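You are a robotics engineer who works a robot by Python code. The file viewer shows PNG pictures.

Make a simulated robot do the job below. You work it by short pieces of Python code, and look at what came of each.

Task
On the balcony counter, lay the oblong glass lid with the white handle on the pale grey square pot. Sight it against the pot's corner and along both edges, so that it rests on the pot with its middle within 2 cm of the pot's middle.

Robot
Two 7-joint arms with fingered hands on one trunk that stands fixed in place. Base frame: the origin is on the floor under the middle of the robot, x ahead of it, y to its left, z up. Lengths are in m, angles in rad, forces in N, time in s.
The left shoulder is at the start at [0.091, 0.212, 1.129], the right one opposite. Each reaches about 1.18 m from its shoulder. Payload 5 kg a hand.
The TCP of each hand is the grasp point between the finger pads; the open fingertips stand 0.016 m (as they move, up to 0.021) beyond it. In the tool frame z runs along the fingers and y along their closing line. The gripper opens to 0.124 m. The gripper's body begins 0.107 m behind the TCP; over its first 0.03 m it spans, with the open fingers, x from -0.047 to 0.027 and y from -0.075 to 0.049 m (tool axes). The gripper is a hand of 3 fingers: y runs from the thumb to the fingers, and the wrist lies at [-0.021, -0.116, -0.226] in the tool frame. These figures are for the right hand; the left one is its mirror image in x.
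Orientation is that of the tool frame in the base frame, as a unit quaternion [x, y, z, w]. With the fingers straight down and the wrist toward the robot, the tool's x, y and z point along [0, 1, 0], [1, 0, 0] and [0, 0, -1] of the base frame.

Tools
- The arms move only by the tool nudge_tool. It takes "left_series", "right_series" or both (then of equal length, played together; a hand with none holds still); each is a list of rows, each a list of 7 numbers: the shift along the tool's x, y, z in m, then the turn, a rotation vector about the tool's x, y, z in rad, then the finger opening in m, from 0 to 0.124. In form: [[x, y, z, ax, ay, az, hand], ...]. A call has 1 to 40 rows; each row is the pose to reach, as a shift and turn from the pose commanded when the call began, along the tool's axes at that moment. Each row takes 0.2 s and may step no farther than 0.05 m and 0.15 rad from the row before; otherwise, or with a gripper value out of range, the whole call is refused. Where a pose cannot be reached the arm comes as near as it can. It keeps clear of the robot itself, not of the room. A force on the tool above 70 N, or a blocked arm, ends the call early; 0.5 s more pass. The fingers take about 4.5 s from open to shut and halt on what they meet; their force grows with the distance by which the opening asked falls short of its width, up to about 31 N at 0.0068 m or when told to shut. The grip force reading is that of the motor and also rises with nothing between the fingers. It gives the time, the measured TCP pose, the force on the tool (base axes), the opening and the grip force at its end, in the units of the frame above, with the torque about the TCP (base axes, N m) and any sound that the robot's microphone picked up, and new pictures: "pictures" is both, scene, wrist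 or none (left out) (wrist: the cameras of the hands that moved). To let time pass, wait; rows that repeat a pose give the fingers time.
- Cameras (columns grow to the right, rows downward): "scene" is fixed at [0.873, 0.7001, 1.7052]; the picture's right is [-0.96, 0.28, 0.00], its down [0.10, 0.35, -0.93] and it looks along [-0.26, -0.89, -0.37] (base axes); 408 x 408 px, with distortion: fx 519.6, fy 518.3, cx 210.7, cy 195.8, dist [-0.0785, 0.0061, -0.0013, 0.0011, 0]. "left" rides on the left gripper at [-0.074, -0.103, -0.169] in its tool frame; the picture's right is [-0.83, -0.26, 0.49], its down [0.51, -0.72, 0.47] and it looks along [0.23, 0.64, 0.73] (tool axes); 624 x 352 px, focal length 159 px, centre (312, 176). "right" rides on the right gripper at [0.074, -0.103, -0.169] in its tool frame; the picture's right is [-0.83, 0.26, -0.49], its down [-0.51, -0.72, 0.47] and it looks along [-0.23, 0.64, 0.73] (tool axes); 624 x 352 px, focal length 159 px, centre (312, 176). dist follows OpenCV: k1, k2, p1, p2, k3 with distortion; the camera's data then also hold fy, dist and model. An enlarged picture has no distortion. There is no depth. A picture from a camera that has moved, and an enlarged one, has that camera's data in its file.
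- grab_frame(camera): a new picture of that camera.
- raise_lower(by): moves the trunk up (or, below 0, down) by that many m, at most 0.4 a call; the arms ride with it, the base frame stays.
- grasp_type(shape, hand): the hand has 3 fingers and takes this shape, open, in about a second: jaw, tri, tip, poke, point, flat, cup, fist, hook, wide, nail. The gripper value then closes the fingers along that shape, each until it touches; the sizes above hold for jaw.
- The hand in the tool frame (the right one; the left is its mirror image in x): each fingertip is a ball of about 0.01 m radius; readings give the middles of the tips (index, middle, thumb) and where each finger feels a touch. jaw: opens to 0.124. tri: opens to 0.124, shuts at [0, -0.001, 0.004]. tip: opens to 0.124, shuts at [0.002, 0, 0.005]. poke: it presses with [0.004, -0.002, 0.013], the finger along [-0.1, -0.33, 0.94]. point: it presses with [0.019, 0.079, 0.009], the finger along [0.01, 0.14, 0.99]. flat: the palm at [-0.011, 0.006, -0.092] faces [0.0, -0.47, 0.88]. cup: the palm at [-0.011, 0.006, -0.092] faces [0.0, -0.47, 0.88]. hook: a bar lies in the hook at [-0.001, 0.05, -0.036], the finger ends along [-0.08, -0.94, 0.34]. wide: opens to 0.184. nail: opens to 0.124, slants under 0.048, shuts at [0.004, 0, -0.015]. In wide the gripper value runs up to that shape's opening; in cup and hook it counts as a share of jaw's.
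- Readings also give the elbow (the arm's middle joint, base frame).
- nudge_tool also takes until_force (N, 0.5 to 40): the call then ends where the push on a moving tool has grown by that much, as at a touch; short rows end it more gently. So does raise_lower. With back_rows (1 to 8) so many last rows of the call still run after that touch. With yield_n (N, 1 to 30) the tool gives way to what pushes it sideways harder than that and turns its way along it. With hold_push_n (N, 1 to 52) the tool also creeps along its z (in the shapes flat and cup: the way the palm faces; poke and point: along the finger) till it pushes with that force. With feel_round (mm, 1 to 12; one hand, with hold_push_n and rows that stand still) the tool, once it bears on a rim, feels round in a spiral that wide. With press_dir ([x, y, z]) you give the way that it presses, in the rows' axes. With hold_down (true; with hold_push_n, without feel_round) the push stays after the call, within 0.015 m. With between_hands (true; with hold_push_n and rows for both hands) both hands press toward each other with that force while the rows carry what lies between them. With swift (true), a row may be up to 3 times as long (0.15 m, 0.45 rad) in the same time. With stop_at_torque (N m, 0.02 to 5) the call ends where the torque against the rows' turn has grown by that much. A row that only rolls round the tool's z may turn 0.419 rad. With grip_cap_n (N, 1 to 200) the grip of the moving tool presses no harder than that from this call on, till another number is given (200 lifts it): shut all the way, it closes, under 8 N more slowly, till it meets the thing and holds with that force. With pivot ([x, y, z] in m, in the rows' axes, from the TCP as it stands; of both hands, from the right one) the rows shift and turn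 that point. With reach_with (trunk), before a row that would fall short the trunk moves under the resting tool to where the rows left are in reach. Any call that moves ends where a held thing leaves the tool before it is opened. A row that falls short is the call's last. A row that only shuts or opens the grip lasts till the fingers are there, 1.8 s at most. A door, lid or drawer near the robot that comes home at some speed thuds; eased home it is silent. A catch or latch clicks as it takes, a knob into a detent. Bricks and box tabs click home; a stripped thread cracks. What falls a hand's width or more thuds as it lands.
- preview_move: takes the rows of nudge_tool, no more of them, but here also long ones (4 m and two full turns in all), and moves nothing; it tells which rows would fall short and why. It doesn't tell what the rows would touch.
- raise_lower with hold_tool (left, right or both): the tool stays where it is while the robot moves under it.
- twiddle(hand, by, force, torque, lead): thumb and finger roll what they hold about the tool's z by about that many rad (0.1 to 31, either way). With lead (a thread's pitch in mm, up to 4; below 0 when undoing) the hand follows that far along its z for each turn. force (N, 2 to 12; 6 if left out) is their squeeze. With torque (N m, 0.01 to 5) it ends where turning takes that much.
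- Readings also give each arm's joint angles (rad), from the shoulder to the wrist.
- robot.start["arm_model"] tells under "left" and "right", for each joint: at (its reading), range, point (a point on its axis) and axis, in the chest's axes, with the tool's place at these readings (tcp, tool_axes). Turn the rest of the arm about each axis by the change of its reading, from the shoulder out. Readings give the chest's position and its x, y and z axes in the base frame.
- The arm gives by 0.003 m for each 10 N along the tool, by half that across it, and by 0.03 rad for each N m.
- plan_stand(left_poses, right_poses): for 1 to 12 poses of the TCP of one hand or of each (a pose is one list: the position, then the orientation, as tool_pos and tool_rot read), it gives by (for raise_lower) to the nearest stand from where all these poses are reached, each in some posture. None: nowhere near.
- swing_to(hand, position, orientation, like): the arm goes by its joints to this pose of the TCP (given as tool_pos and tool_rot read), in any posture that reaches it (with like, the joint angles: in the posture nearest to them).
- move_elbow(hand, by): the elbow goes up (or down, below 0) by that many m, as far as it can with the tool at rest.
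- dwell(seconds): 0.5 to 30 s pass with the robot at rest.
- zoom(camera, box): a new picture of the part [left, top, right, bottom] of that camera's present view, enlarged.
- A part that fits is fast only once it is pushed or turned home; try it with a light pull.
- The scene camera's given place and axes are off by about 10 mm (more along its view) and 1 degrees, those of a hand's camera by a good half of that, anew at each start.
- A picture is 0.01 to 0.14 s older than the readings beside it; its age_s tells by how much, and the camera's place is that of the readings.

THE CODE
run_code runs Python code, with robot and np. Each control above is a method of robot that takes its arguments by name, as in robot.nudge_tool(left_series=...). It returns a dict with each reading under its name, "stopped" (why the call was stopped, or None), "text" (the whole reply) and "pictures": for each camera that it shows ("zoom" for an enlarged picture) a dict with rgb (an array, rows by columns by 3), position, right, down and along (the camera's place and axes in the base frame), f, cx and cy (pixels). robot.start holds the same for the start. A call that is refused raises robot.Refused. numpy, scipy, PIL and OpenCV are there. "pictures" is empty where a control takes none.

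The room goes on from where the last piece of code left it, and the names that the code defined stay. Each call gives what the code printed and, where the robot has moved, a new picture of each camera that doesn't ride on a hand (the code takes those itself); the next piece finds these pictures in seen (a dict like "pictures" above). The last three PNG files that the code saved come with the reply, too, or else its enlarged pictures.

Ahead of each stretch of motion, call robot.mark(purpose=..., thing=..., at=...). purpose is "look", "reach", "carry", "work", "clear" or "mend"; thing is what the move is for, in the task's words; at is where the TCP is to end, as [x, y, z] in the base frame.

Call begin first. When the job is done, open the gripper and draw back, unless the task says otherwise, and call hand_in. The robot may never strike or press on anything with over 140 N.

Request:
begin()

```text
The code runs in /workdir/runs/start0.
clock: 0.0
left_tool_pos: [0.7999, -0.102, 1.3664]
left_tool_rot: [0.707, 0.708, 0.0, 0.0]
left_ft_force: [0.9, -0.4, 0.1]
left_wrist_torque: [0.03, 0.03, 0.01]
left_gripper_width: 0.1235
left_grasp_force: 0.0
left_shape: jaw
left_fingertips: [[-0.0092, 0.0706, 0.0031], [0.0153, 0.071, 0.0049], [-0.0001, -0.0719, 0.0024]]
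left_joint angles: [2.433, 0.03, -0.826, 1.164, 0.867, -2.011, 0.822]
left_elbow: [0.5439, 0.2018, 1.278]
right_tool_pos: [0.2924, -0.4151, 1.3671]
right_tool_rot: [0.707, 0.708, 0.001, -0.001]
right_ft_force: [-0.4, -0.3, 0.7]
right_wrist_torque: [0.02, -0.03, 0.01]
right_gripper_width: 0.1236
right_grasp_force: 0.0
right_shape: jaw
right_fingertips: [[0.0092, 0.0712, 0.0047], [-0.0156, 0.072, 0.0046], [0.0003, -0.0718, 0.0019]]
right_joint angles: [1.477, 1.911, 0.325, 2.096, -0.974, 1.857, -2.512]
right_elbow: [-0.0197, -0.658, 1.2638]
trunk travel left (down, up): [-0.32, 0.244]
chest position: [0.0744, -0.001, 1.1406]
chest axes: [[0.8286, 0.0003, -0.5598], [-0.0004, 1.0, 0.0], [0.5598, 0.0002, 0.8286]]
at 0 s; pictures: scene
```

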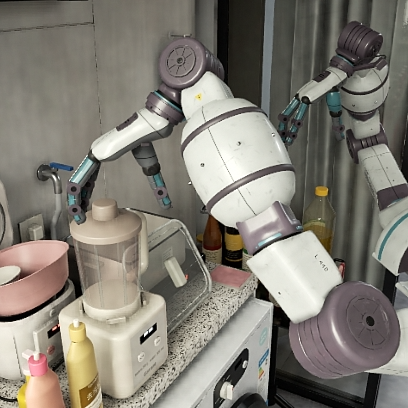

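```python
from PIL import Image
import json
print(robot.start.keys())
print(robot.start['arm_model'])
P={}
for c in ['scene','left','right']:
    r=robot.grab_frame(camera=c)
    p=r['pictures'][c]; P[c]=p
    print(c,{k:v for k,v in p.items() if k!='rgb'})
    im=Image.fromarray(p['rgb']); im.resize((im.width*2,im.height*2),Image.LANCZOS).save(c+'.png')
```

```text
dict_keys(['stopped', 'text', 'clock', 'left_tool_pos', 'left_tool_rot', 'left_ft_force', 'left_wrist_torque', 'left_gripper_width', 'left_grasp_force', 'left_shape', 'left_fingertips', 'left_joint angles', 'left_elbow', 'right_tool_pos', 'right_tool_rot', 'right_ft_force', 'right_wrist_torque', 'right_gripper_width', 'right_grasp_force', 'right_shape', 'right_fingertips', 'right_joint angles', 'right_elbow', 'trunk travel left (down, up)', 'chest position', 'chest axes', 'pictures', 'arm_model'])
{'left': {'at': [2.43247, 0.02985, -0.82572, 1.16361, 0.86778, -2.0101, 0.82205], 'range': [[-1.15192, 2.96706], [-0.40143, 2.56563], [-2.56563, 2.56563], [0.03491, 2.51327], [-2.86234, 2.86234], [-2.00713, 2.00713], [-3.00197, 3.00197]], 'point': [[0.02, 0.1279, 0.0], [0.02, 0.2117, 0.0], [0.1134, 0.216, 0.1089], [0.3134, 0.1996, 0.3793], [0.3135, 0.1174, 0.4997], [0.253, -0.0816, 0.7163], [0.305, -0.0816, 0.6984]], 'axis': [[0.0, -1.0, 0.0], [-0.7589, 0.0, 0.6512], [-0.6509, -0.0299, -0.7586], [0.571, -0.6778, -0.4633], [0.2015, 0.6627, -0.7212], [-0.2379, -0.6811, -0.6924], [-0.9457, -0.0002, 0.3252]], 'slides': [False, False, False, False, False, False, False], 'tcp': [0.4752, -0.1029, 0.5942], 'tool_axes': [[-0.0004, 1.0, -0.0005], [0.8288, 0.0006, 0.5595], [0.5595, -0.0002, -0.8288]]}, 'right': {'at': [1.47602, 1.91131, 0.32533, 2.09544, -0.97372, 1.85686, -2.5117], 'range': [[-1.15192, 2.96706], [-0.40143, 2.56563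], [-2.56563, 2.56563], [0.03491, 2.51327], [-2.86234, 2.86234], [-2.00713, 2.00713], [-3.00197, 3.00197]], 'point': [[0.02, -0.128, 0.0], [0.02, -0.2117, 0.0], [-0.0277, -0.347, 0.0045], [-0.1467, -0.6588, 0.05], [-0.1629, -0.6064, 0.1851], [-0.1676, -0.4369, 0.4329], [-0.1156, -0.4368, 0.415]], 'axis': [[0.0, -1.0, 0.0], [-0.0946, 0.0, -0.9955], [-0.3325, -0.9426, 0.0316], [-0.9193, 0.3165, -0.2337], [-0.0154, 0.5646, 0.8252], [-0.1917, 0.8083, -0.5566], [0.9458, 0.0007, -0.3247]], 'slides': [False, False, False, False, False, False, False], 'tcp': [0.0546, -0.4153, 0.3109], 'tool_axes': [[-0.0006, 1.0, 0.0006], [0.8285, 0.0001, 0.5599], [0.5599, 0.0008, -0.8285]]}}
scene {'position': array([0.873 , 0.7001, 1.7052]), 'right': array([-0.9594,  0.2819,  0.    ]), 'down': array([ 0.1033,  0.3516, -0.9305]), 'along': array([-0.2623, -0.8927, -0.3664]), 'f': 519.6, 'cx': 210.7, 'cy': 195.8, 'fy': 518.3, 'dist': array([-0.0785,  0.0061, -0.0013,  0.0011,  0.    ]), 'model': 'radial', 'age_s': 0.103}
left {'position': array([ 0.6979, -0.1758,  1.5359]), 'right': array([-0.262 , -0.8296, -0.4931]), 'down': array([-0.7217,  0.5076, -0.4707]), 'along': array([ 0.6408,  0.2325, -0.7317]), 'f': 159.3, 'cx': 312.0, 'cy': 176.0, 'age_s': 0.077}
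right {'position': array([ 0.1904, -0.3409,  1.5362]), 'right': array([ 0.2619, -0.8306,  0.4915]), 'down': array([-0.7216, -0.5067, -0.4717]), 'along': array([ 0.6408, -0.2311, -0.7321]), 'f': 159.3, 'cx': 312.0, 'cy': 176.0, 'age_s': 0.109}
at 0 s; pictures: scene.png, left.png, right.png
```

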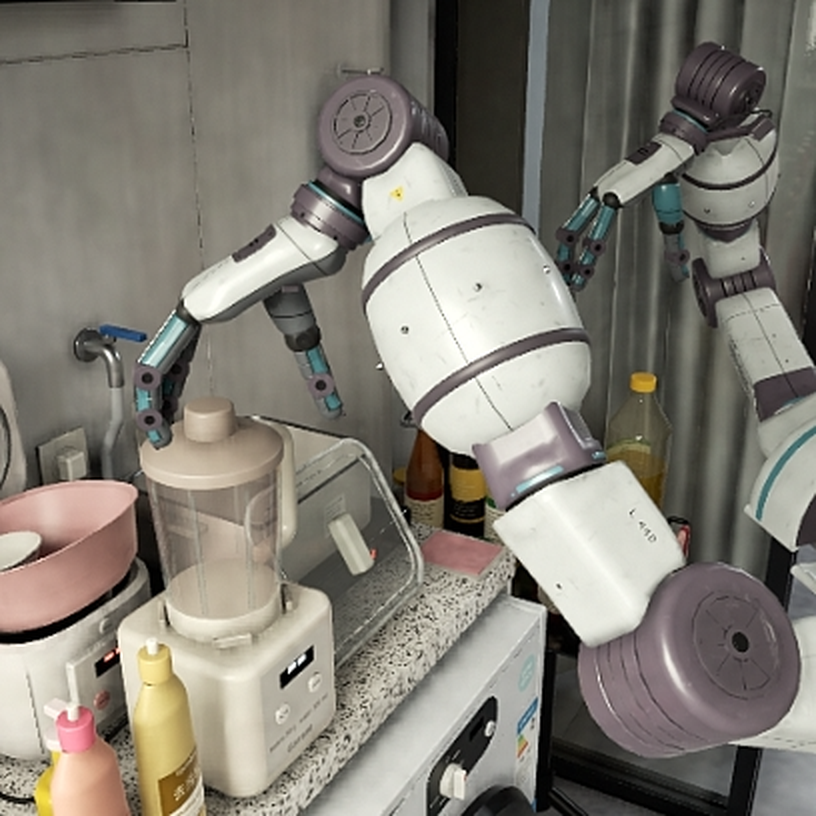

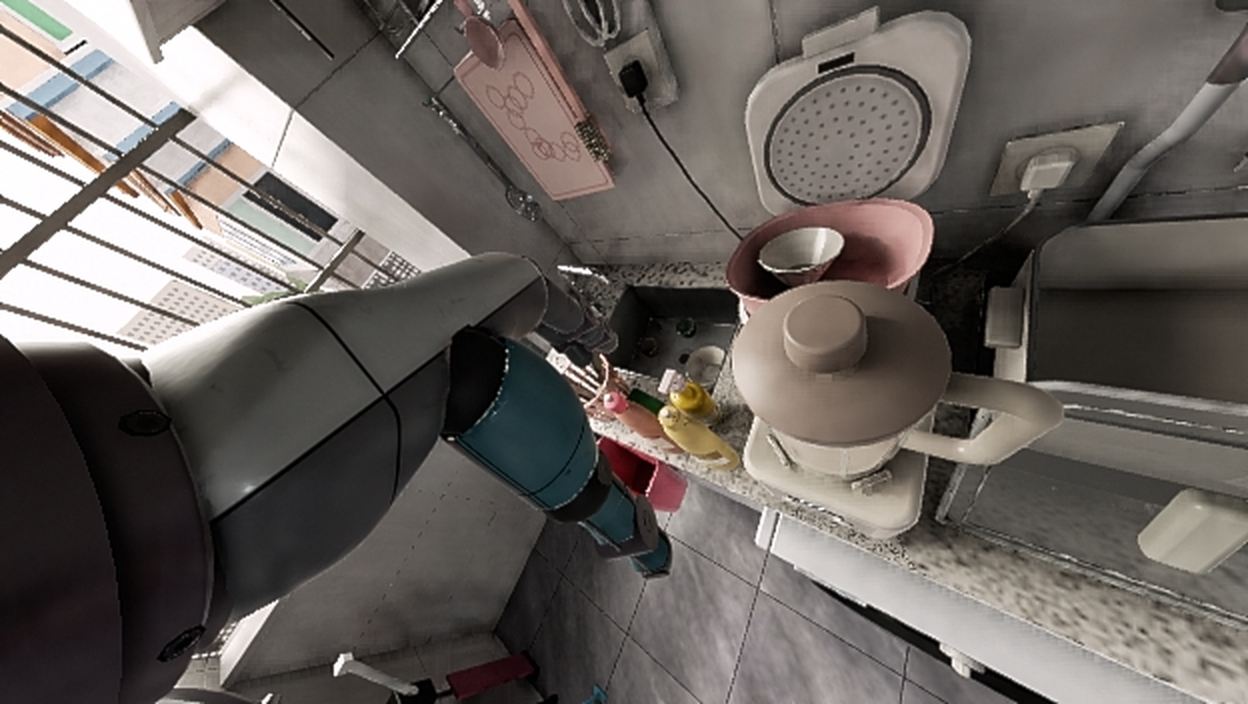

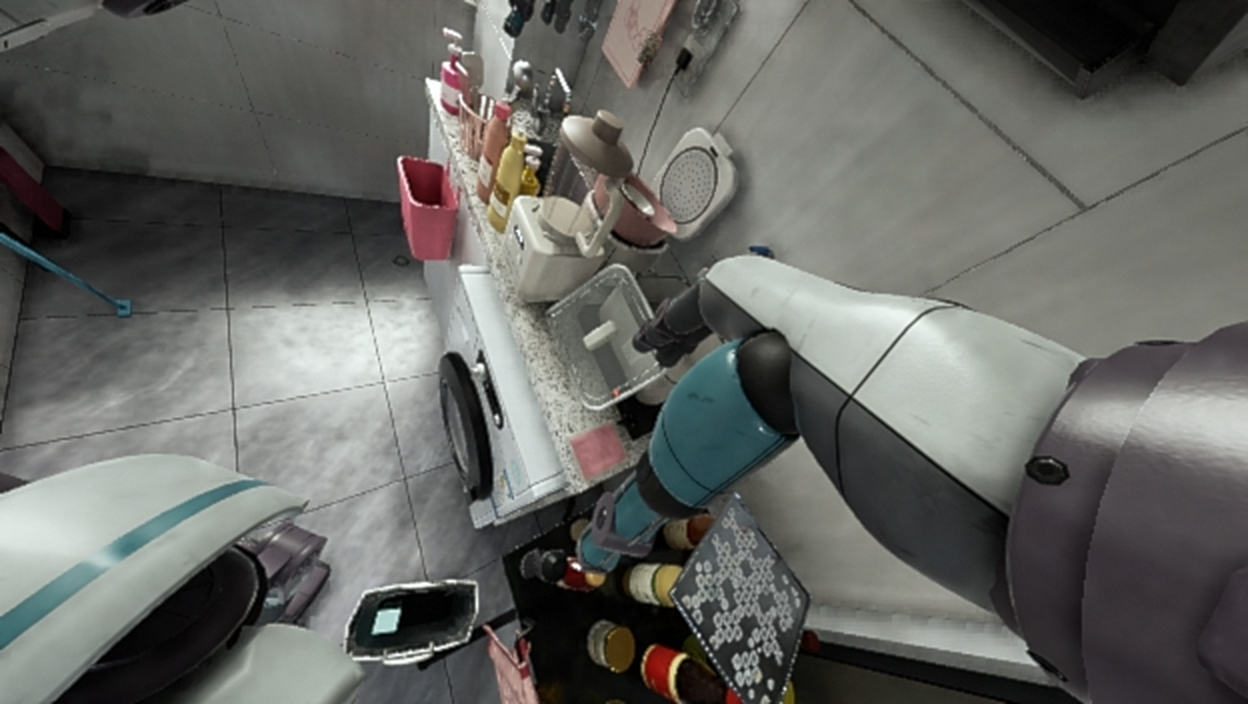

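```python
def zoom(c,box,name,scale=1):
    r=robot.zoom(camera=c,box=box); p=r['pictures']['zoom']
    im=Image.fromarray(p['rgb']); 
    if scale!=1: im=im.resize((int(im.width*scale),int(im.height*scale)),Image.LANCZOS)
    im.save(name+'.png'); p['scale']=scale
    print(name,p['rgb'].shape,{k:v for k,v in p.items() if k!='rgb'})
    P[name]=p
    return p
zoom('scene',[110,190,270,350],'zs',2)
zoom('left',[444,90,624,330],'zl',2)
zoom('right',[255,115,365,225],'zr',2)
```

```text
zs (408, 408, 3) {'position': array([0.873 , 0.7001, 1.7052]), 'right': array([-0.9594,  0.2819,  0.    ]), 'down': array([ 0.1033,  0.3516, -0.9305]), 'along': array([-0.2623, -0.8927, -0.3664]), 'f': 1306.7, 'cx': 257.0, 'cy': 14.5, 'age_s': 0.103, 'scale': 2}
zl (352, 624, 3) {'position': array([ 0.6979, -0.1758,  1.5359]), 'right': array([-0.262 , -0.8296, -0.4931]), 'down': array([-0.7217,  0.5076, -0.4707]), 'along': array([ 0.6408,  0.2325, -0.7317]), 'f': 233.7, 'cx': 166.4, 'cy': 126.1, 'age_s': 0.077, 'scale': 2}
zr (352, 624, 3) {'position': array([ 0.1904, -0.3409,  1.5362]), 'right': array([ 0.2619, -0.8306,  0.4915]), 'down': array([-0.7216, -0.5067, -0.4717]), 'along': array([ 0.6408, -0.2311, -0.7321]), 'f': 509.8, 'cx': 318.4, 'cy': 195.2, 'age_s': 0.109, 'scale': 2}
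at 0 s; pictures: zs.png, zl.png, zr.png
```

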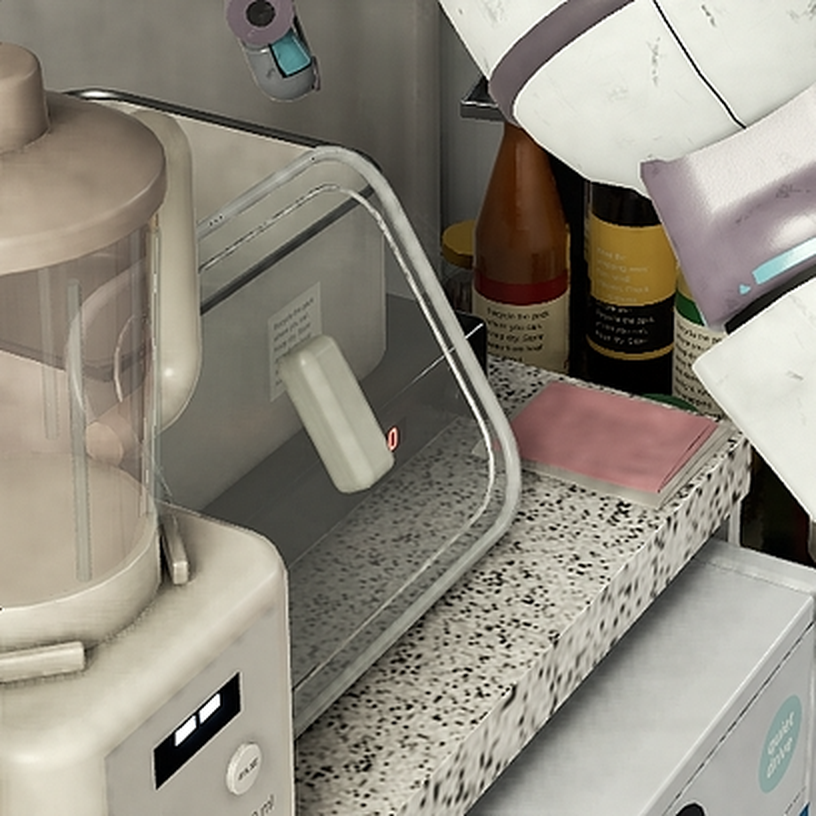

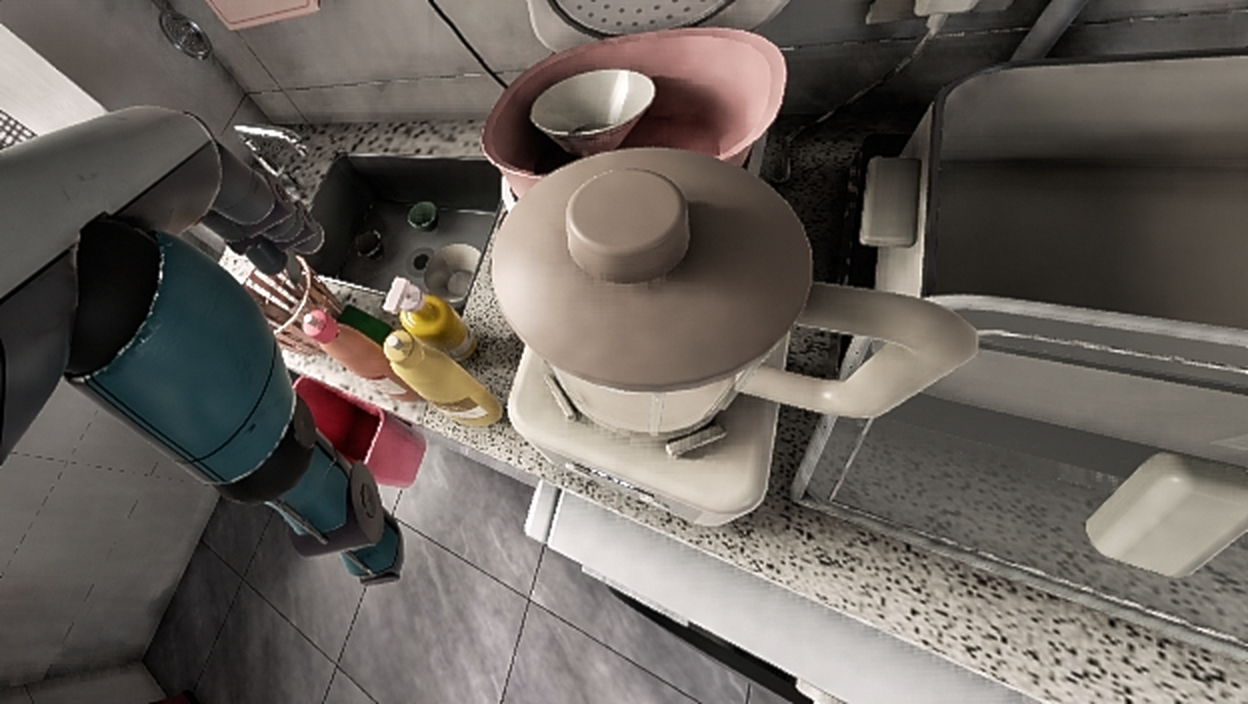

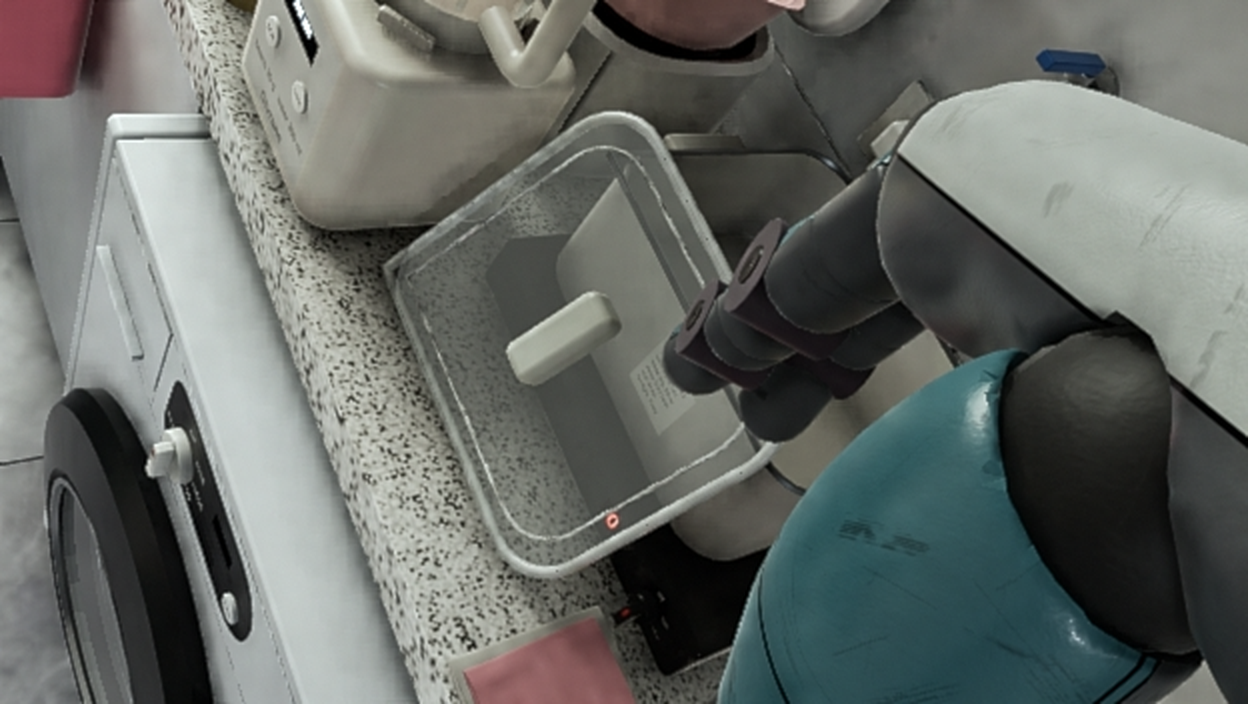

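```python
def ray(p,u,v):
    s=p.get('scale',1)
    u=(u+0.5)/s-0.5; v=(v+0.5)/s-0.5
    if 'dist' in p:
        import cv2
        K=np.array([[p['f'],0,p['cx']],[0,p['fy'],p['cy']],[0,0,1]])
        x,y=cv2.undistortPoints(np.array([[[u,v]]],float),K,p['dist'])[0,0]
    else:
        x=(u-p['cx'])/p['f']; y=(v-p['cy'])/p['f']
    d=p['along']+x*p['right']+y*p['down']
    return np.array(p['position']),d/np.linalg.norm(d)
def proj(p,X):
    X=np.atleast_2d(X)-p['position']; s=p.get('scale',1)
    z=X@p['along']; x=X@p['right']/z; y=X@p['down']/z
    if 'dist' in p:
        k1,k2,p1,p2,k3=p['dist']; r2=x*x+y*y; k=1+k1*r2+k2*r2*r2
        x,y=x*k+2*p1*x*y+p2*(r2+2*x*x), y*k+p1*(r2+2*y*y)+2*p2*x*y
    u=x*p['f']+p['cx']; v=y*p.get('fy',p['f'])+p['cy']
    return np.stack([(u+.5)*s-.5,(v+.5)*s-.5],1)
def tri(*obs):
    A=np.zeros((3,3));b=np.zeros(3);R=[]
    for n,u,v in obs:
        o,d=ray(P[n],u,v); M=np.eye(3)-np.outer(d,d);A+=M;b+=M@o;R.append((o,M))
    X=np.linalg.solve(A,b)
    return X.round(4),[round(float(np.linalg.norm(M@(X-o))),4) for o,M in R]
def onz(n,u,v,z):
    o,d=ray(P[n],u,v); return (o+d*(z-o[2])/d[2]).round(4)
zoom('scene',[145,238,213,306],'zs2',2)
zoom('right',[272,140,332,200],'zr2',2)
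zoom('left',[520,215,624,300],'zl2',2)
```

```text
zs2 (408, 408, 3) {'position': array([0.873 , 0.7001, 1.7052]), 'right': array([-0.9594,  0.2819,  0.    ]), 'down': array([ 0.1033,  0.3516, -0.9305]), 'along': array([-0.2623, -0.8927, -0.3664]), 'f': 3081.3, 'cx': 393.0, 'cy': -251.3, 'age_s': 0.103, 'scale': 2}
zr2 (352, 624, 3) {'position': array([ 0.1904, -0.3409,  1.5362]), 'right': array([ 0.2619, -0.8306,  0.4915]), 'down': array([-0.7216, -0.5067, -0.4717]), 'along': array([ 0.6408, -0.2311, -0.7321]), 'f': 934.6, 'cx': 370.7, 'cy': 211.2, 'age_s': 0.109, 'scale': 2}
zl2 (352, 624, 3) {'position': array([ 0.6979, -0.1758,  1.5359]), 'right': array([-0.262 , -0.8296, -0.4931]), 'down': array([-0.7217,  0.5076, -0.4707]), 'along': array([ 0.6408,  0.2325, -0.7317]), 'f': 659.7, 'cx': -668.0, 'cy': -161.5, 'age_s': 0.077, 'scale': 2}
at 0 s; pictures: zs2.png, zr2.png, zl2.png
```

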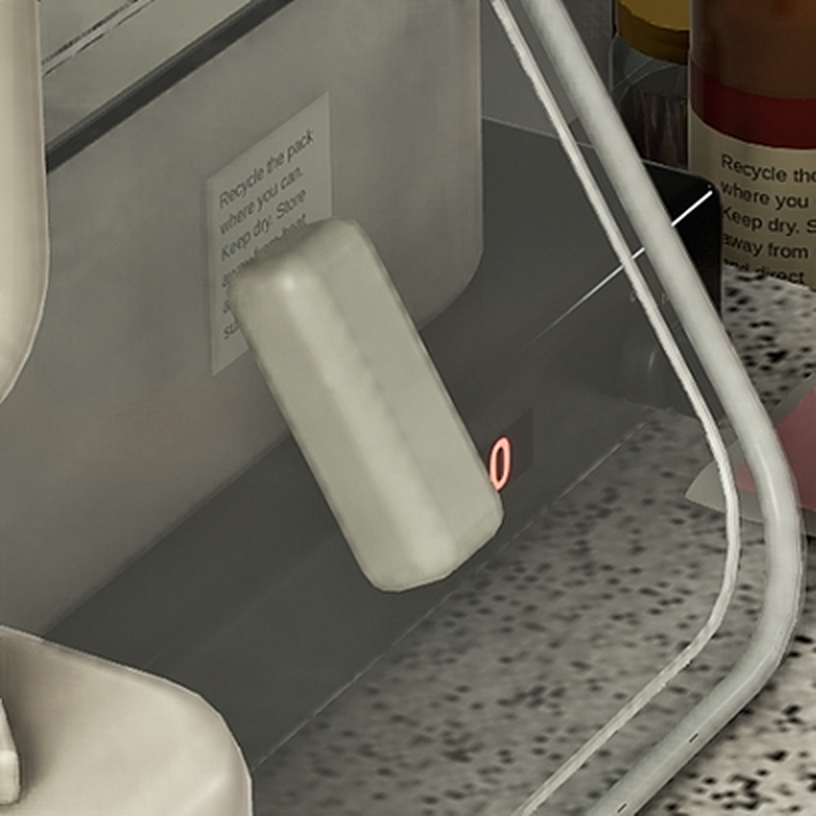

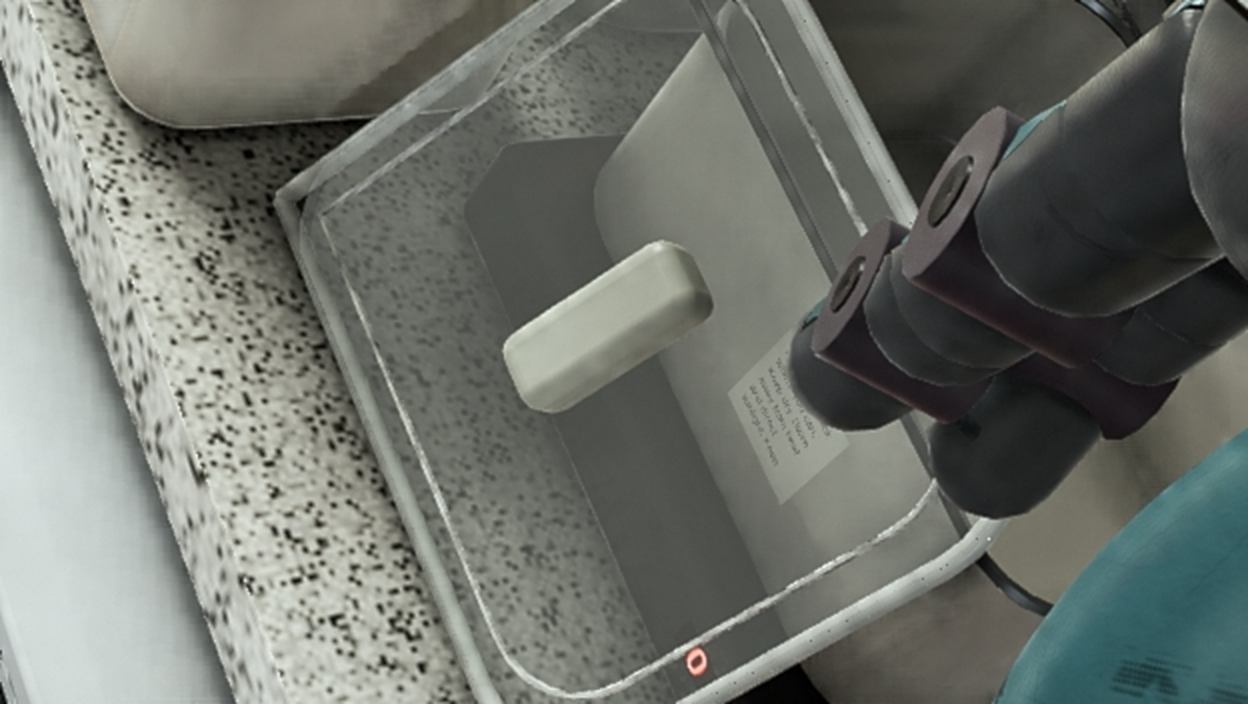

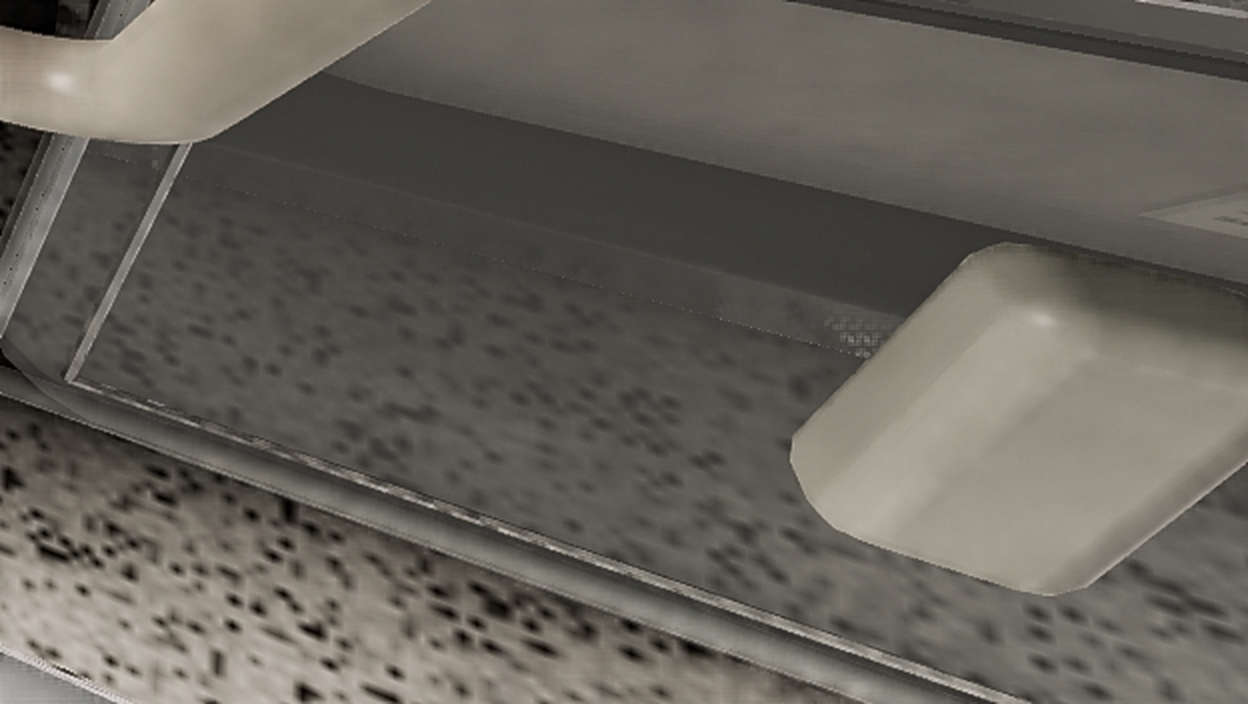

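```python
print('0',tri(('zs2',499,463),('zr2',697,661)))
print('lab BL',tri(('zs2',213,376),('zr2',728,393),('zl2',1140,214)), tri(('zr2',728,393),('zl2',1140,214)),tri(('zs2',213,376),('zr2',728,393)))
print('lab TR',tri(('zs2',329,92),('zr2',849,444)))
print('lid inner sharp corner',tri(('zr2',323,216),('zl2',70,379)))
print('handle bottom end',tri(('zs2',470,545),('zr2',520,385),('zl2',975,570)))
print('handle top end',tri(('zs2',335,255),('zr2',668,272),('zl2',1170,370)))
print('cloth corner',tri(('zs',555,380),('zr',597,615)))
print('blender cap',tri(('scene',208,405),('left',822,320),('right',609,118)))
print('tap blue',tri(('scene',122,332),('right',760,250)))
zoom('right',[290,120,350,180],'zr3',2)
zoom('right',[270,170,330,230],'zr4',2)
zoom('left',[480,90,624,230],'zl3',2)
```

```text
0 (array([ 0.5797, -0.5387,  0.9594]), [0.0001, 0.0001])
lab BL (array([ 0.6558, -0.4939,  1.0165]), [0.0026, 0.002, 0.0038]) (array([ 0.6575, -0.4951,  1.0117]), [0.002, 0.002]) (array([ 0.6546, -0.4959,  1.0176]), [0.0008, 0.0008])
lab TR (array([ 0.6195, -0.5295,  1.0671]), [0.0006, 0.0006])
lid inner sharp corner (array([ 0.69  , -0.3298,  0.9383]), [0.0029, 0.0029])
handle bottom end (array([ 0.6133, -0.4215,  1.0085]), [0.0023, 0.0022, 0.0036])
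handle top end (array([ 0.6389, -0.4409,  1.0723]), [0.0026, 0.0024, 0.0043])
cloth corner (array([ 0.4894, -0.5367,  0.9867]), [0.0044, 0.0044])
blender cap (array([ 0.5198, -0.2563,  1.288 ]), [0.4092, 0.1371, 0.4065])
tap blue (array([ 0.4806, -0.1305,  1.3468]), [0.3866, 0.3866])
zr3 (352, 624, 3) {'position': array([ 0.1904, -0.3409,  1.5362]), 'right': array([ 0.2619, -0.8306,  0.4915]), 'down': array([-0.7216, -0.5067, -0.4717]), 'along': array([ 0.6408, -0.2311, -0.7321]), 'f': 934.6, 'cx': 265.1, 'cy': 328.5, 'age_s': 0.109, 'scale': 2}
zr4 (352, 624, 3) {'position': array([ 0.1904, -0.3409,  1.5362]), 'right': array([ 0.2619, -0.8306,  0.4915]), 'down': array([-0.7216, -0.5067, -0.4717]), 'along': array([ 0.6408, -0.2311, -0.7321]), 'f': 934.6, 'cx': 382.4, 'cy': 35.2, 'age_s': 0.109, 'scale': 2}
zl3 (352, 624, 3) {'position': array([ 0.6979, -0.1758,  1.5359]), 'right': array([-0.262 , -0.8296, -0.4931]), 'down': array([-0.7217,  0.5076, -0.4707]), 'along': array([ 0.6408,  0.2325, -0.7317]), 'f': 400.6, 'cx': -160.5, 'cy': 216.2, 'age_s': 0.077, 'scale': 2}
at 0 s; pictures: zr3.png, zr4.png, zl3.png
```

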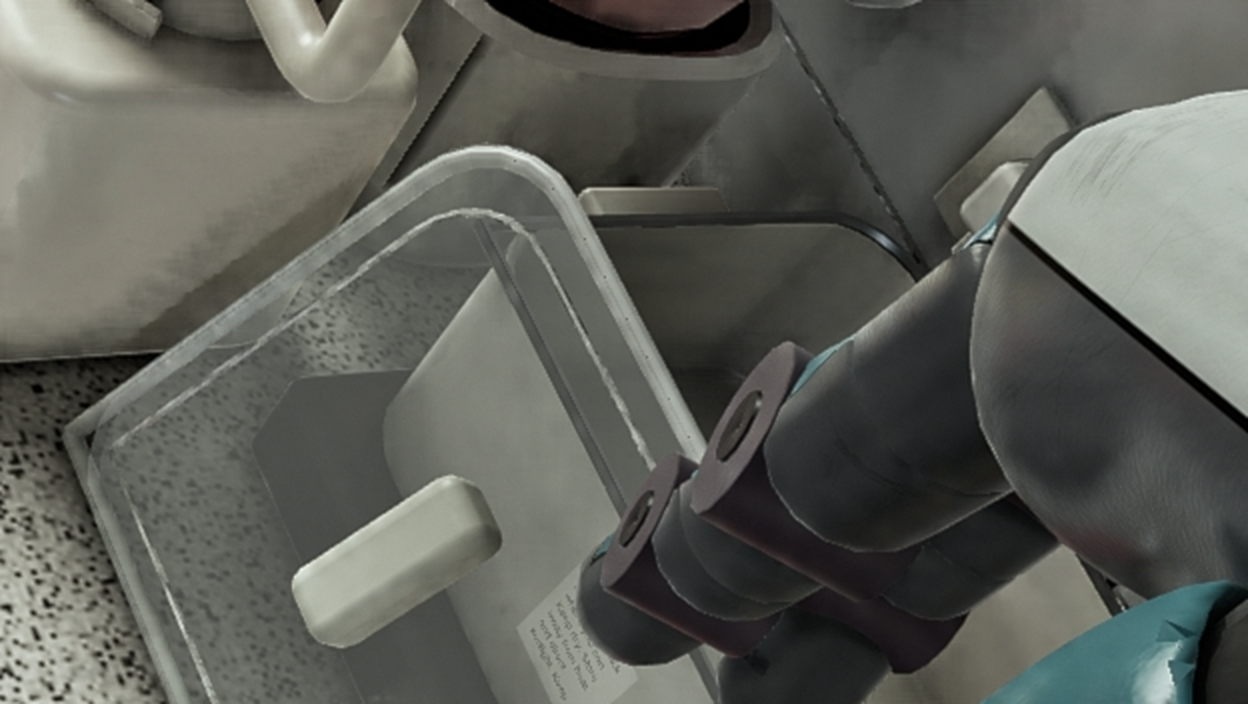

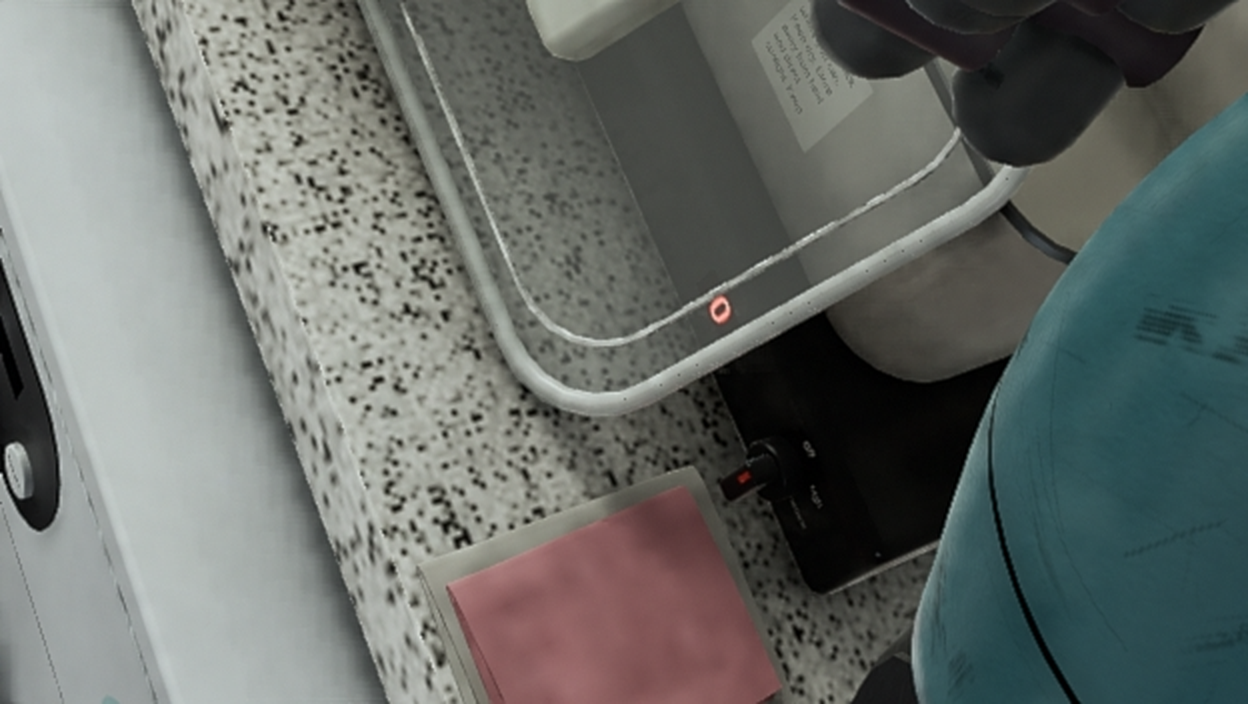

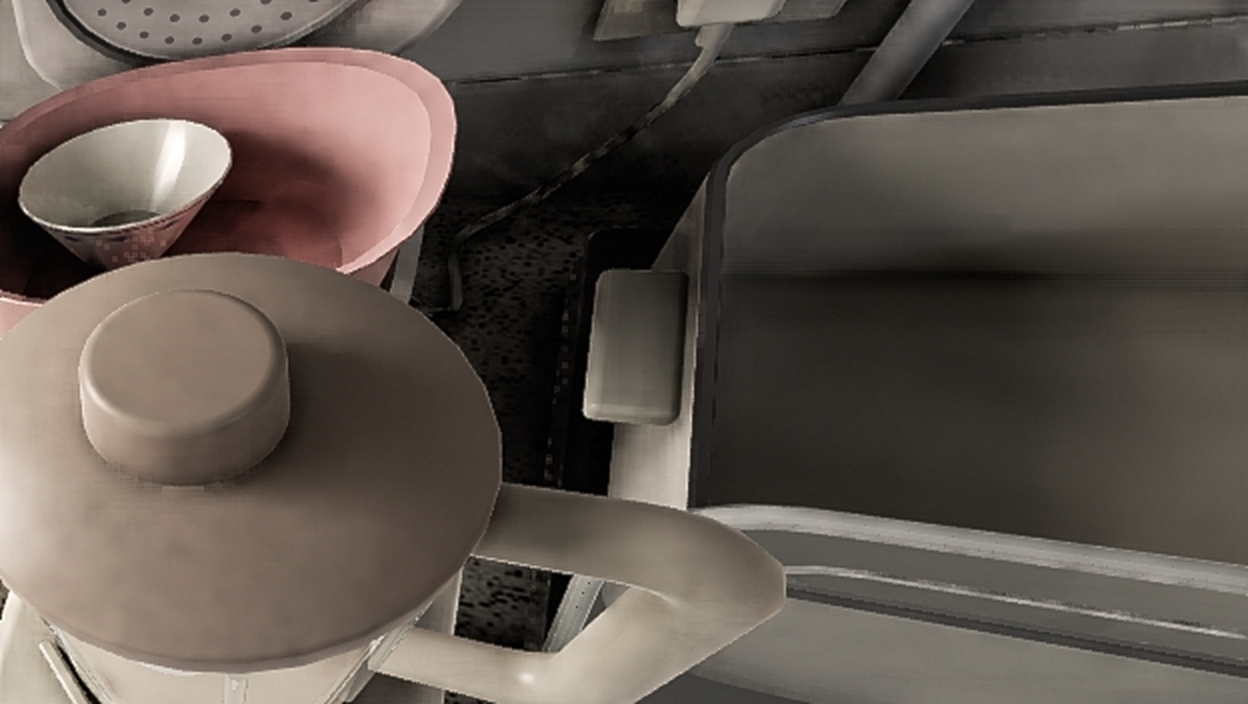

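```python
zoom('scene',[115,195,200,280],'zs3',2)
zoom('scene',[155,255,240,340],'zs4',2)
zoom('right',[305,145,365,205],'zr5',2)
```

```text
zs3 (408, 408, 3) {'position': array([0.873 , 0.7001, 1.7052]), 'right': array([-0.9594,  0.2819,  0.    ]), 'down': array([ 0.1033,  0.3516, -0.9305]), 'along': array([-0.2623, -0.8927, -0.3664]), 'f': 2472.5, 'cx': 458.5, 'cy': 3.6, 'age_s': 0.103, 'scale': 2}
zs4 (408, 408, 3) {'position': array([0.873 , 0.7001, 1.7052]), 'right': array([-0.9594,  0.2819,  0.    ]), 'down': array([ 0.1033,  0.3516, -0.9305]), 'along': array([-0.2623, -0.8927, -0.3664]), 'f': 2455.2, 'cx': 267.0, 'cy': -281.1, 'age_s': 0.103, 'scale': 2}
zr5 (352, 624, 3) {'position': array([ 0.1904, -0.3409,  1.5362]), 'right': array([ 0.2619, -0.8306,  0.4915]), 'down': array([-0.7216, -0.5067, -0.4717]), 'along': array([ 0.6408, -0.2311, -0.7321]), 'f': 934.6, 'cx': 177.1, 'cy': 181.9, 'age_s': 0.109, 'scale': 2}
at 0 s; pictures: zs3.png, zs4.png, zr5.png
```

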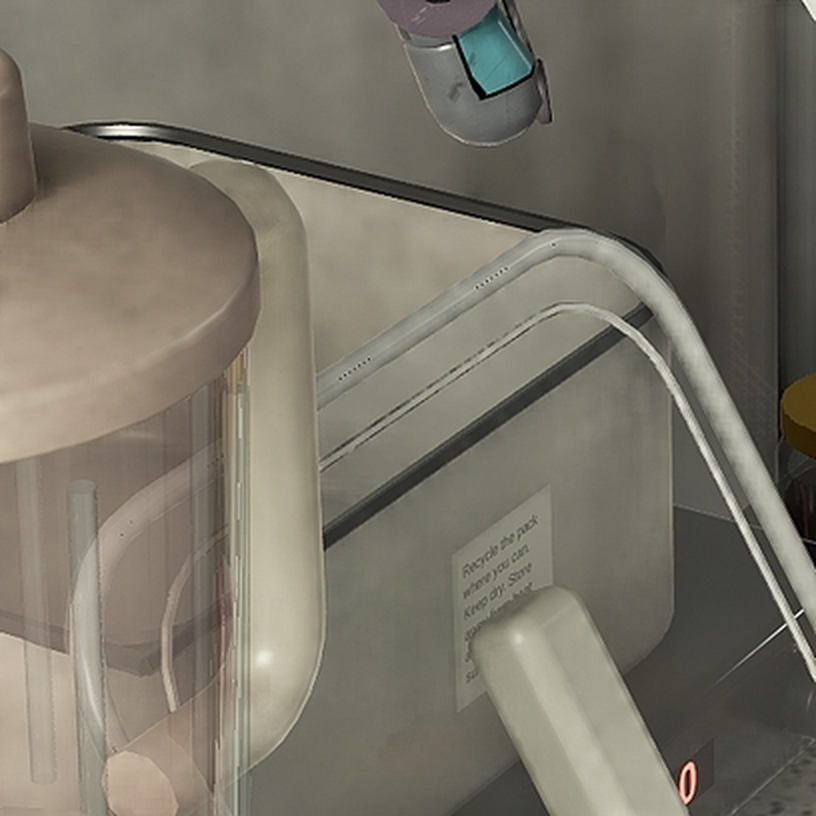

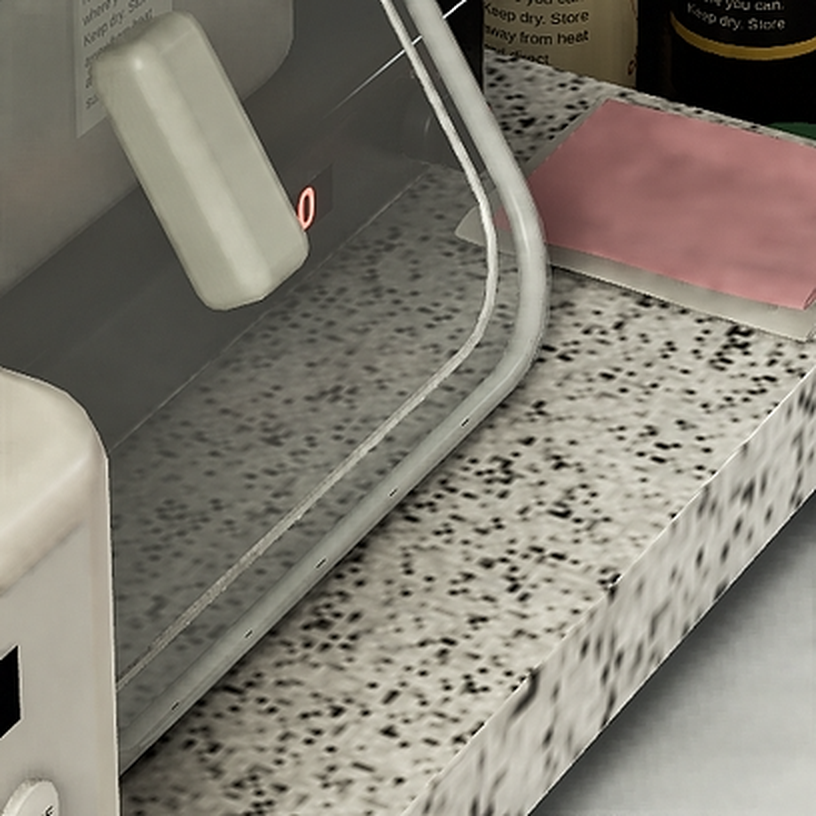

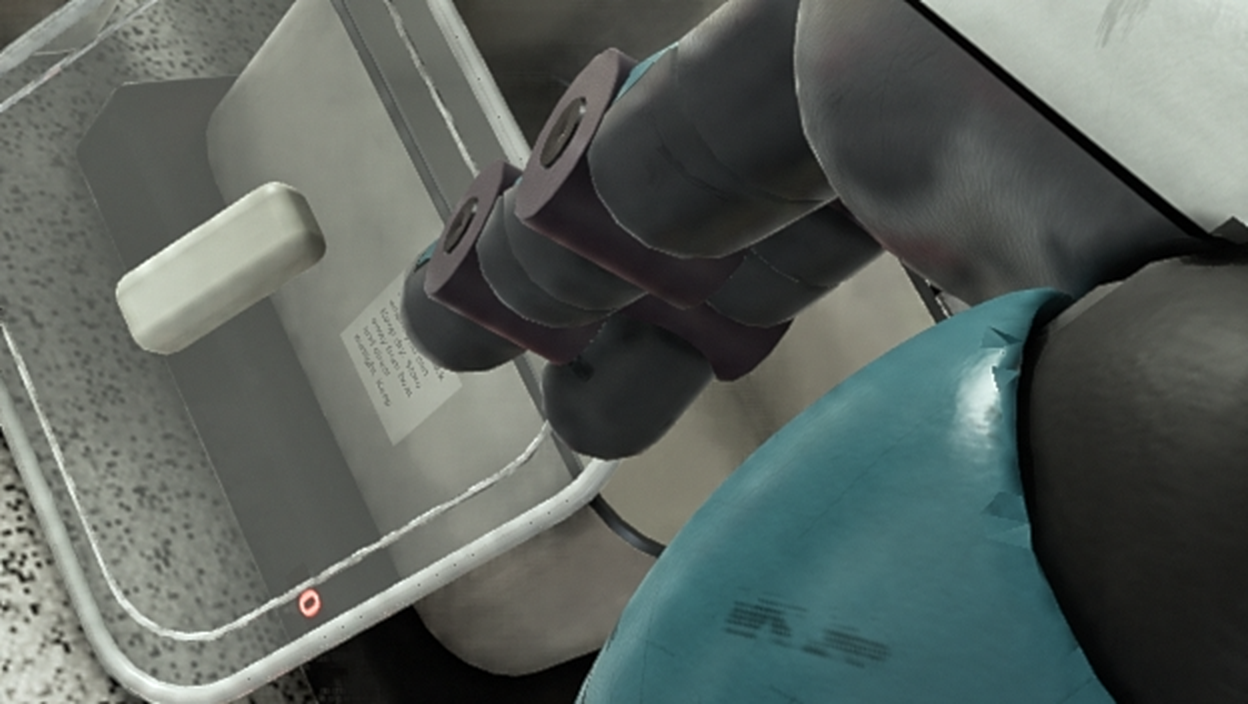

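```python
from scipy.spatial.transform import Rotation as Rot
from scipy.optimize import least_squares
from PIL import ImageDraw
np.set_printoptions(precision=4,suppress=True)
camof=lambda n:{'s':0,'l':1,'r':2}[n[1] if n[0]=='z' else n[0]]
def corr(p,c):
    # correction in camera axes
    A=np.stack([p['right'],p['down'],p['along']],1)
    q=dict(p); q['position']=p['position']+A@c[:3]
    B=A@Rot.from_rotvec(c[3:]).as_matrix(); q['right'],q['down'],q['along']=B.T
    return q
pts=[[('zs2',499,463),('zr2',697,661)],[('zs2',213,376),('zr2',728,393),('zl2',1140,214)],[('zs2',329,92),('zr2',849,444)],[('zr2',323,216),('zl2',70,379)],
 [('zs4',810,338),('zr4',420,563)],[('zs4',456,234),('zr4',693,466)],[('zs4',607,99),('zr4',781,688)],[('zs3',150,660),('zr3',478,221)]]
potE={'front':[('zr3',481,228),('zr3',541,355),('zr3',615,505),('zr4',935,70),('zs3',335,533),('zs3',610,338),('zl3',800,597),('zl3',1240,665),('zl2',1240,70)],
 'left':[('zr3',600,221),('zr3',820,218),('zl3',716,200),('zl3',702,490),('zs3',20,625)],
 'back':[('zl3',900,105),('zl3',1240,89),('zr5',925,290)],
 'right':[('zs3',220,145),('zs3',520,220)]}
lidE={'bot':[('zr2',330,305),('zr2',450,620),('zr4',470,240),('zl2',300,478),('zl2',800,655),('zs4',180,708),('zs4',465,420)],
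 'top':[('zr3',600,255),('zr3',685,430),('zs3',335,380),('zs3',490,277),('zl3',900,530),('zl3',1240,577)],
 'left':[('zr3',170,365),('zr3',400,190),('zl2',20,265),('zl2',65,155)],
 'right':[('zr4',700,365),('zr4',930,237),('zs2',560,50),('zs2',720,370),('zs3',720,400)]}
def frame(yaw,tilt=0):
    u=np.array([np.cos(yaw),np.sin(yaw),0]); w=np.array([np.sin(yaw),-np.cos(yaw),0]); z=np.array([0,0,1.])
    s=w*np.cos(tilt)+z*np.sin(tilt); n=-w*np.sin(tilt)+z*np.cos(tilt)
    return u,s,n
def lineres(p,uu,vv,X,t):
    o,d=ray(p,uu,vv); m=np.cross(d,t); m/=np.linalg.norm(m); return (X-o)@m
def res(x):
    C=x[:18].reshape(3,6); pc=x[18:21]; py,pa,pb=x[21:24]; lc=x[24:27]; ly,lt,la,lb=x[27:31]
    r=[]; Q={n:corr(P[n],C[camof(n)]) for n in P}
    for i,(sp,sr) in enumerate([(0.007,0.012),(0.004,0.007),(0.004,0.007)]):
        r+=list(C[i,:3]/sp)+list(C[i,3:]/sr)
    for ob in pts:
        A=np.zeros((3,3));b=np.zeros(3);R=[]
        for n,u,v in ob:
            o,d=ray(Q[n],u,v); M=np.eye(3)-np.outer(d,d);A+=M;b+=M@o;R.append((o,M))
        X=np.linalg.solve(A,b)
        for o,M in R: r+=list(M@(X-o)/0.001)
    u,w,_=frame(py)
    L={'front':(pc-pb*w,u),'back':(pc+pb*w,u),'left':(pc+pa*u,w),'right':(pc-pa*u,w)}
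    for k in potE:
        for n,a,b in potE[k]: r.append(lineres(Q[n],a,b,*L[k])/0.001)
    u,s,_=frame(ly,lt)
    L={'bot':(lc-lb*s,u),'top':(lc+lb*s,u),'left':(lc+la*u,s),'right':(lc-la*u,s)}
    for k in lidE:
        for n,a,b in lidE[k]: r.append(lineres(Q[n],a,b,*L[k])/0.001)
    return np.array(r)
x0=np.r_[np.zeros(18),0.74,-0.57,1.1,0.785,0.14,0.11,0.65,-0.45,1.03,0.785,1.05,0.14,0.11]
S=least_squares(res,x0,loss='soft_l1'); x=S.x
sd=np.sqrt(np.diag(np.linalg.inv(S.jac.T@S.jac)))
print(x[:18].reshape(3,6)); print('pot',x[18:24],sd[18:24]); print('lid',x[24:],sd[24:]); print(S.fun.round(1))
```

```text
[[-0.0023  0.0008  0.0028 -0.0048 -0.004  -0.0074]
 [ 0.0006  0.0006  0.002   0.0036 -0.0018 -0.0059]
 [ 0.0004 -0.0007 -0.0034  0.0017 -0.0027  0.0058]]
pot [ 0.7425 -0.5829  1.0898  0.7874  0.1371  0.118 ] [0.0059 0.0063 0.0062 0.0087 0.0019 0.0018]
lid [ 0.6494 -0.448   1.0229  0.7874  1.0541  0.1344  0.1152] [0.0047 0.0052 0.0068 0.0083 0.015  0.0013 0.0013]
[-0.3  0.1  0.4 -0.4 -0.3 -0.6  0.1  0.2  0.5  0.5 -0.3 -0.8  0.1 -0.2
 -0.9  0.2 -0.4  0.8 -0.2  0.1 -0.1  0.2 -0.1  0.1 -0.2  0.2 -0.2  0.1
  0.2 -0.   0.1 -0.4  0.2  0.  -0.   0.1 -0.   0.  -0.1 -0.1  0.4 -0.1
  0.1 -0.4  0.1  0.4 -0.3  0.2 -0.4  0.3 -0.2  0.1 -0.1  0.1 -0.1  0.1
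 -0.1 -0.1  0.1 -0.1  0.1 -0.1  0.1 -0.2  0.2 -0.2  0.2 -0.2  0.2 -0.
  1.2  1.5 -1.5 -0.2 -0.4  0.6 -1.5  0.2  0.1 -0.3 -0.3  0.6 -0.1 -0.7
  0.8 -0.1 -0.4  0.4 -0.7  2.  -0.8 -0.6  0.7  1.  -0.6 -1.   0.9  0.5
  0.4 -0.8 -0.3 -0.1  1.7 -0.7 -0.1 -0.2  0.   1.2  0.2 -1.1]
at 0 s; pictures: none, as the robot has not moved
```

```python
C=x[:18].reshape(3,6); Q={n:corr(P[n],C[camof(n)]) for n in P}
pc=x[18:21].copy(); py,pa,pb=x[21:24]; lc=x[24:27].copy(); ly,lt,la,lb=x[27:31]
U,Sd,N=frame(ly,lt); _,W,Z=frame(py)
sil={'zs2':[(385,275),(480,460),(260,365),(345,535),(335,218),(290,242),(395,590),(470,556),(503,520),(232,290)],
 'zr2':[(545,312),(635,253),(600,385),(690,328),(665,240),(700,268),(713,300),(503,355),(518,392),(548,412)],
 'zl2':[(850,376),(940,285),(1010,243),(1200,280),(790,452),(830,525),(950,568),(1055,595),(1180,515)]}
def sdbox(p,h,r):
    q=np.abs(p)-(h-r); return np.linalg.norm(np.maximum(q,0),axis=-1)+np.minimum(q.max(-1),0)-r
RL=np.stack([U,Sd,N],1)
def rh(y):
    c=lc+RL@y[:3]; out=[]
    for n in sil:
        for a,b in sil[n]:
            o,d=ray(Q[n],a,b); t=(c-o)@d+np.linspace(-.08,.08,801)
            out.append(sdbox((o+t[:,None]*d-c)@RL,y[3:6],y[6]).min()*1000)
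    return np.array(out)
H=least_squares(rh,[0,0,.025,.015,.04,.015,.006],diff_step=1e-3,x_scale=0.01); print(H.x,H.fun.round(1))
def triQ(*obs):
    A=np.zeros((3,3));b=np.zeros(3);R=[]
    for n,u,v in obs:
        o,d=ray(Q[n],u,v); M=np.eye(3)-np.outer(d,d);A+=M;b+=M@o;R.append((o,M))
    X=np.linalg.solve(A,b)
    return X,[round(float(np.linalg.norm(M@(X-o))),4) for o,M in R]
def loc(X): return np.array([(X-pc)@U,(X-pc)@W,X[2]])
for nm,ob in {'blender cap':[('scene',104,202),('left',411,160),('right',304.5,59)],'tap blue':[('scene',61,166),('zr',1070,62)],'blender handle top':[('zl3',740,570),('zs3',270,200)],'blender handle low':[('zl3',540,680),('zr3',325,70),('zs3',275,690)],'plug':[('scene',36,231),('left',523,84),('zr3',1000,190)]}.items():
    X,e=triQ(*ob); print(nm,X,loc(X),e)
print('lid',loc(lc),'handle',lc+RL@H.x[:3],U,Sd,N)
print('lid bottom',loc(lc-lb*Sd),'top',loc(lc+lb*Sd))
```

```text
[ 0.0006  0.0004  0.0178  0.0138  0.0373  0.0103 -0.0027] [-0.7 -0.1 -0.3 -0.4  0.7 -0.6 -0.4  0.  -0.8 -1.1 -0.1 -0.2  0.1  0.2
 -0.3  1.2  0.6  0.5  0.8  0.3  0.6  0.7 -0.6  0.   0.4 -0.2  0.5 -0.2
 -0.1]
blender cap [ 0.8165 -0.245   1.3212] [ 0.2915 -0.1861  1.3212] [0.0004, 0.003, 0.0028]
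tap blue [ 0.8951 -0.6417  1.2727] [0.066  0.1496 1.2727] [0.0008, 0.0008]
blender handle top [ 0.7323 -0.3287  1.2466] [ 0.1729 -0.1866  1.2466] [0.0019, 0.0019]
blender handle low [ 0.7384 -0.3247  1.1225] [ 0.18   -0.1851  1.1225] [0.0031, 0.0013, 0.0031]
plug [ 0.9767 -0.6197  1.1055] [0.1391 0.1919 1.1055] [0.0011, 0.004, 0.0037]
lid [ 0.0298 -0.1611  1.0229] handle [ 0.639  -0.4368  1.032 ] [0.7057 0.7085 0.    ] [ 0.35   -0.3486  0.8694] [-0.616   0.6136  0.494 ]
lid bottom [ 0.0298 -0.218   0.9227] top [ 0.0298 -0.1042  1.123 ]
at 0 s; pictures: none, as the robot has not moved
```

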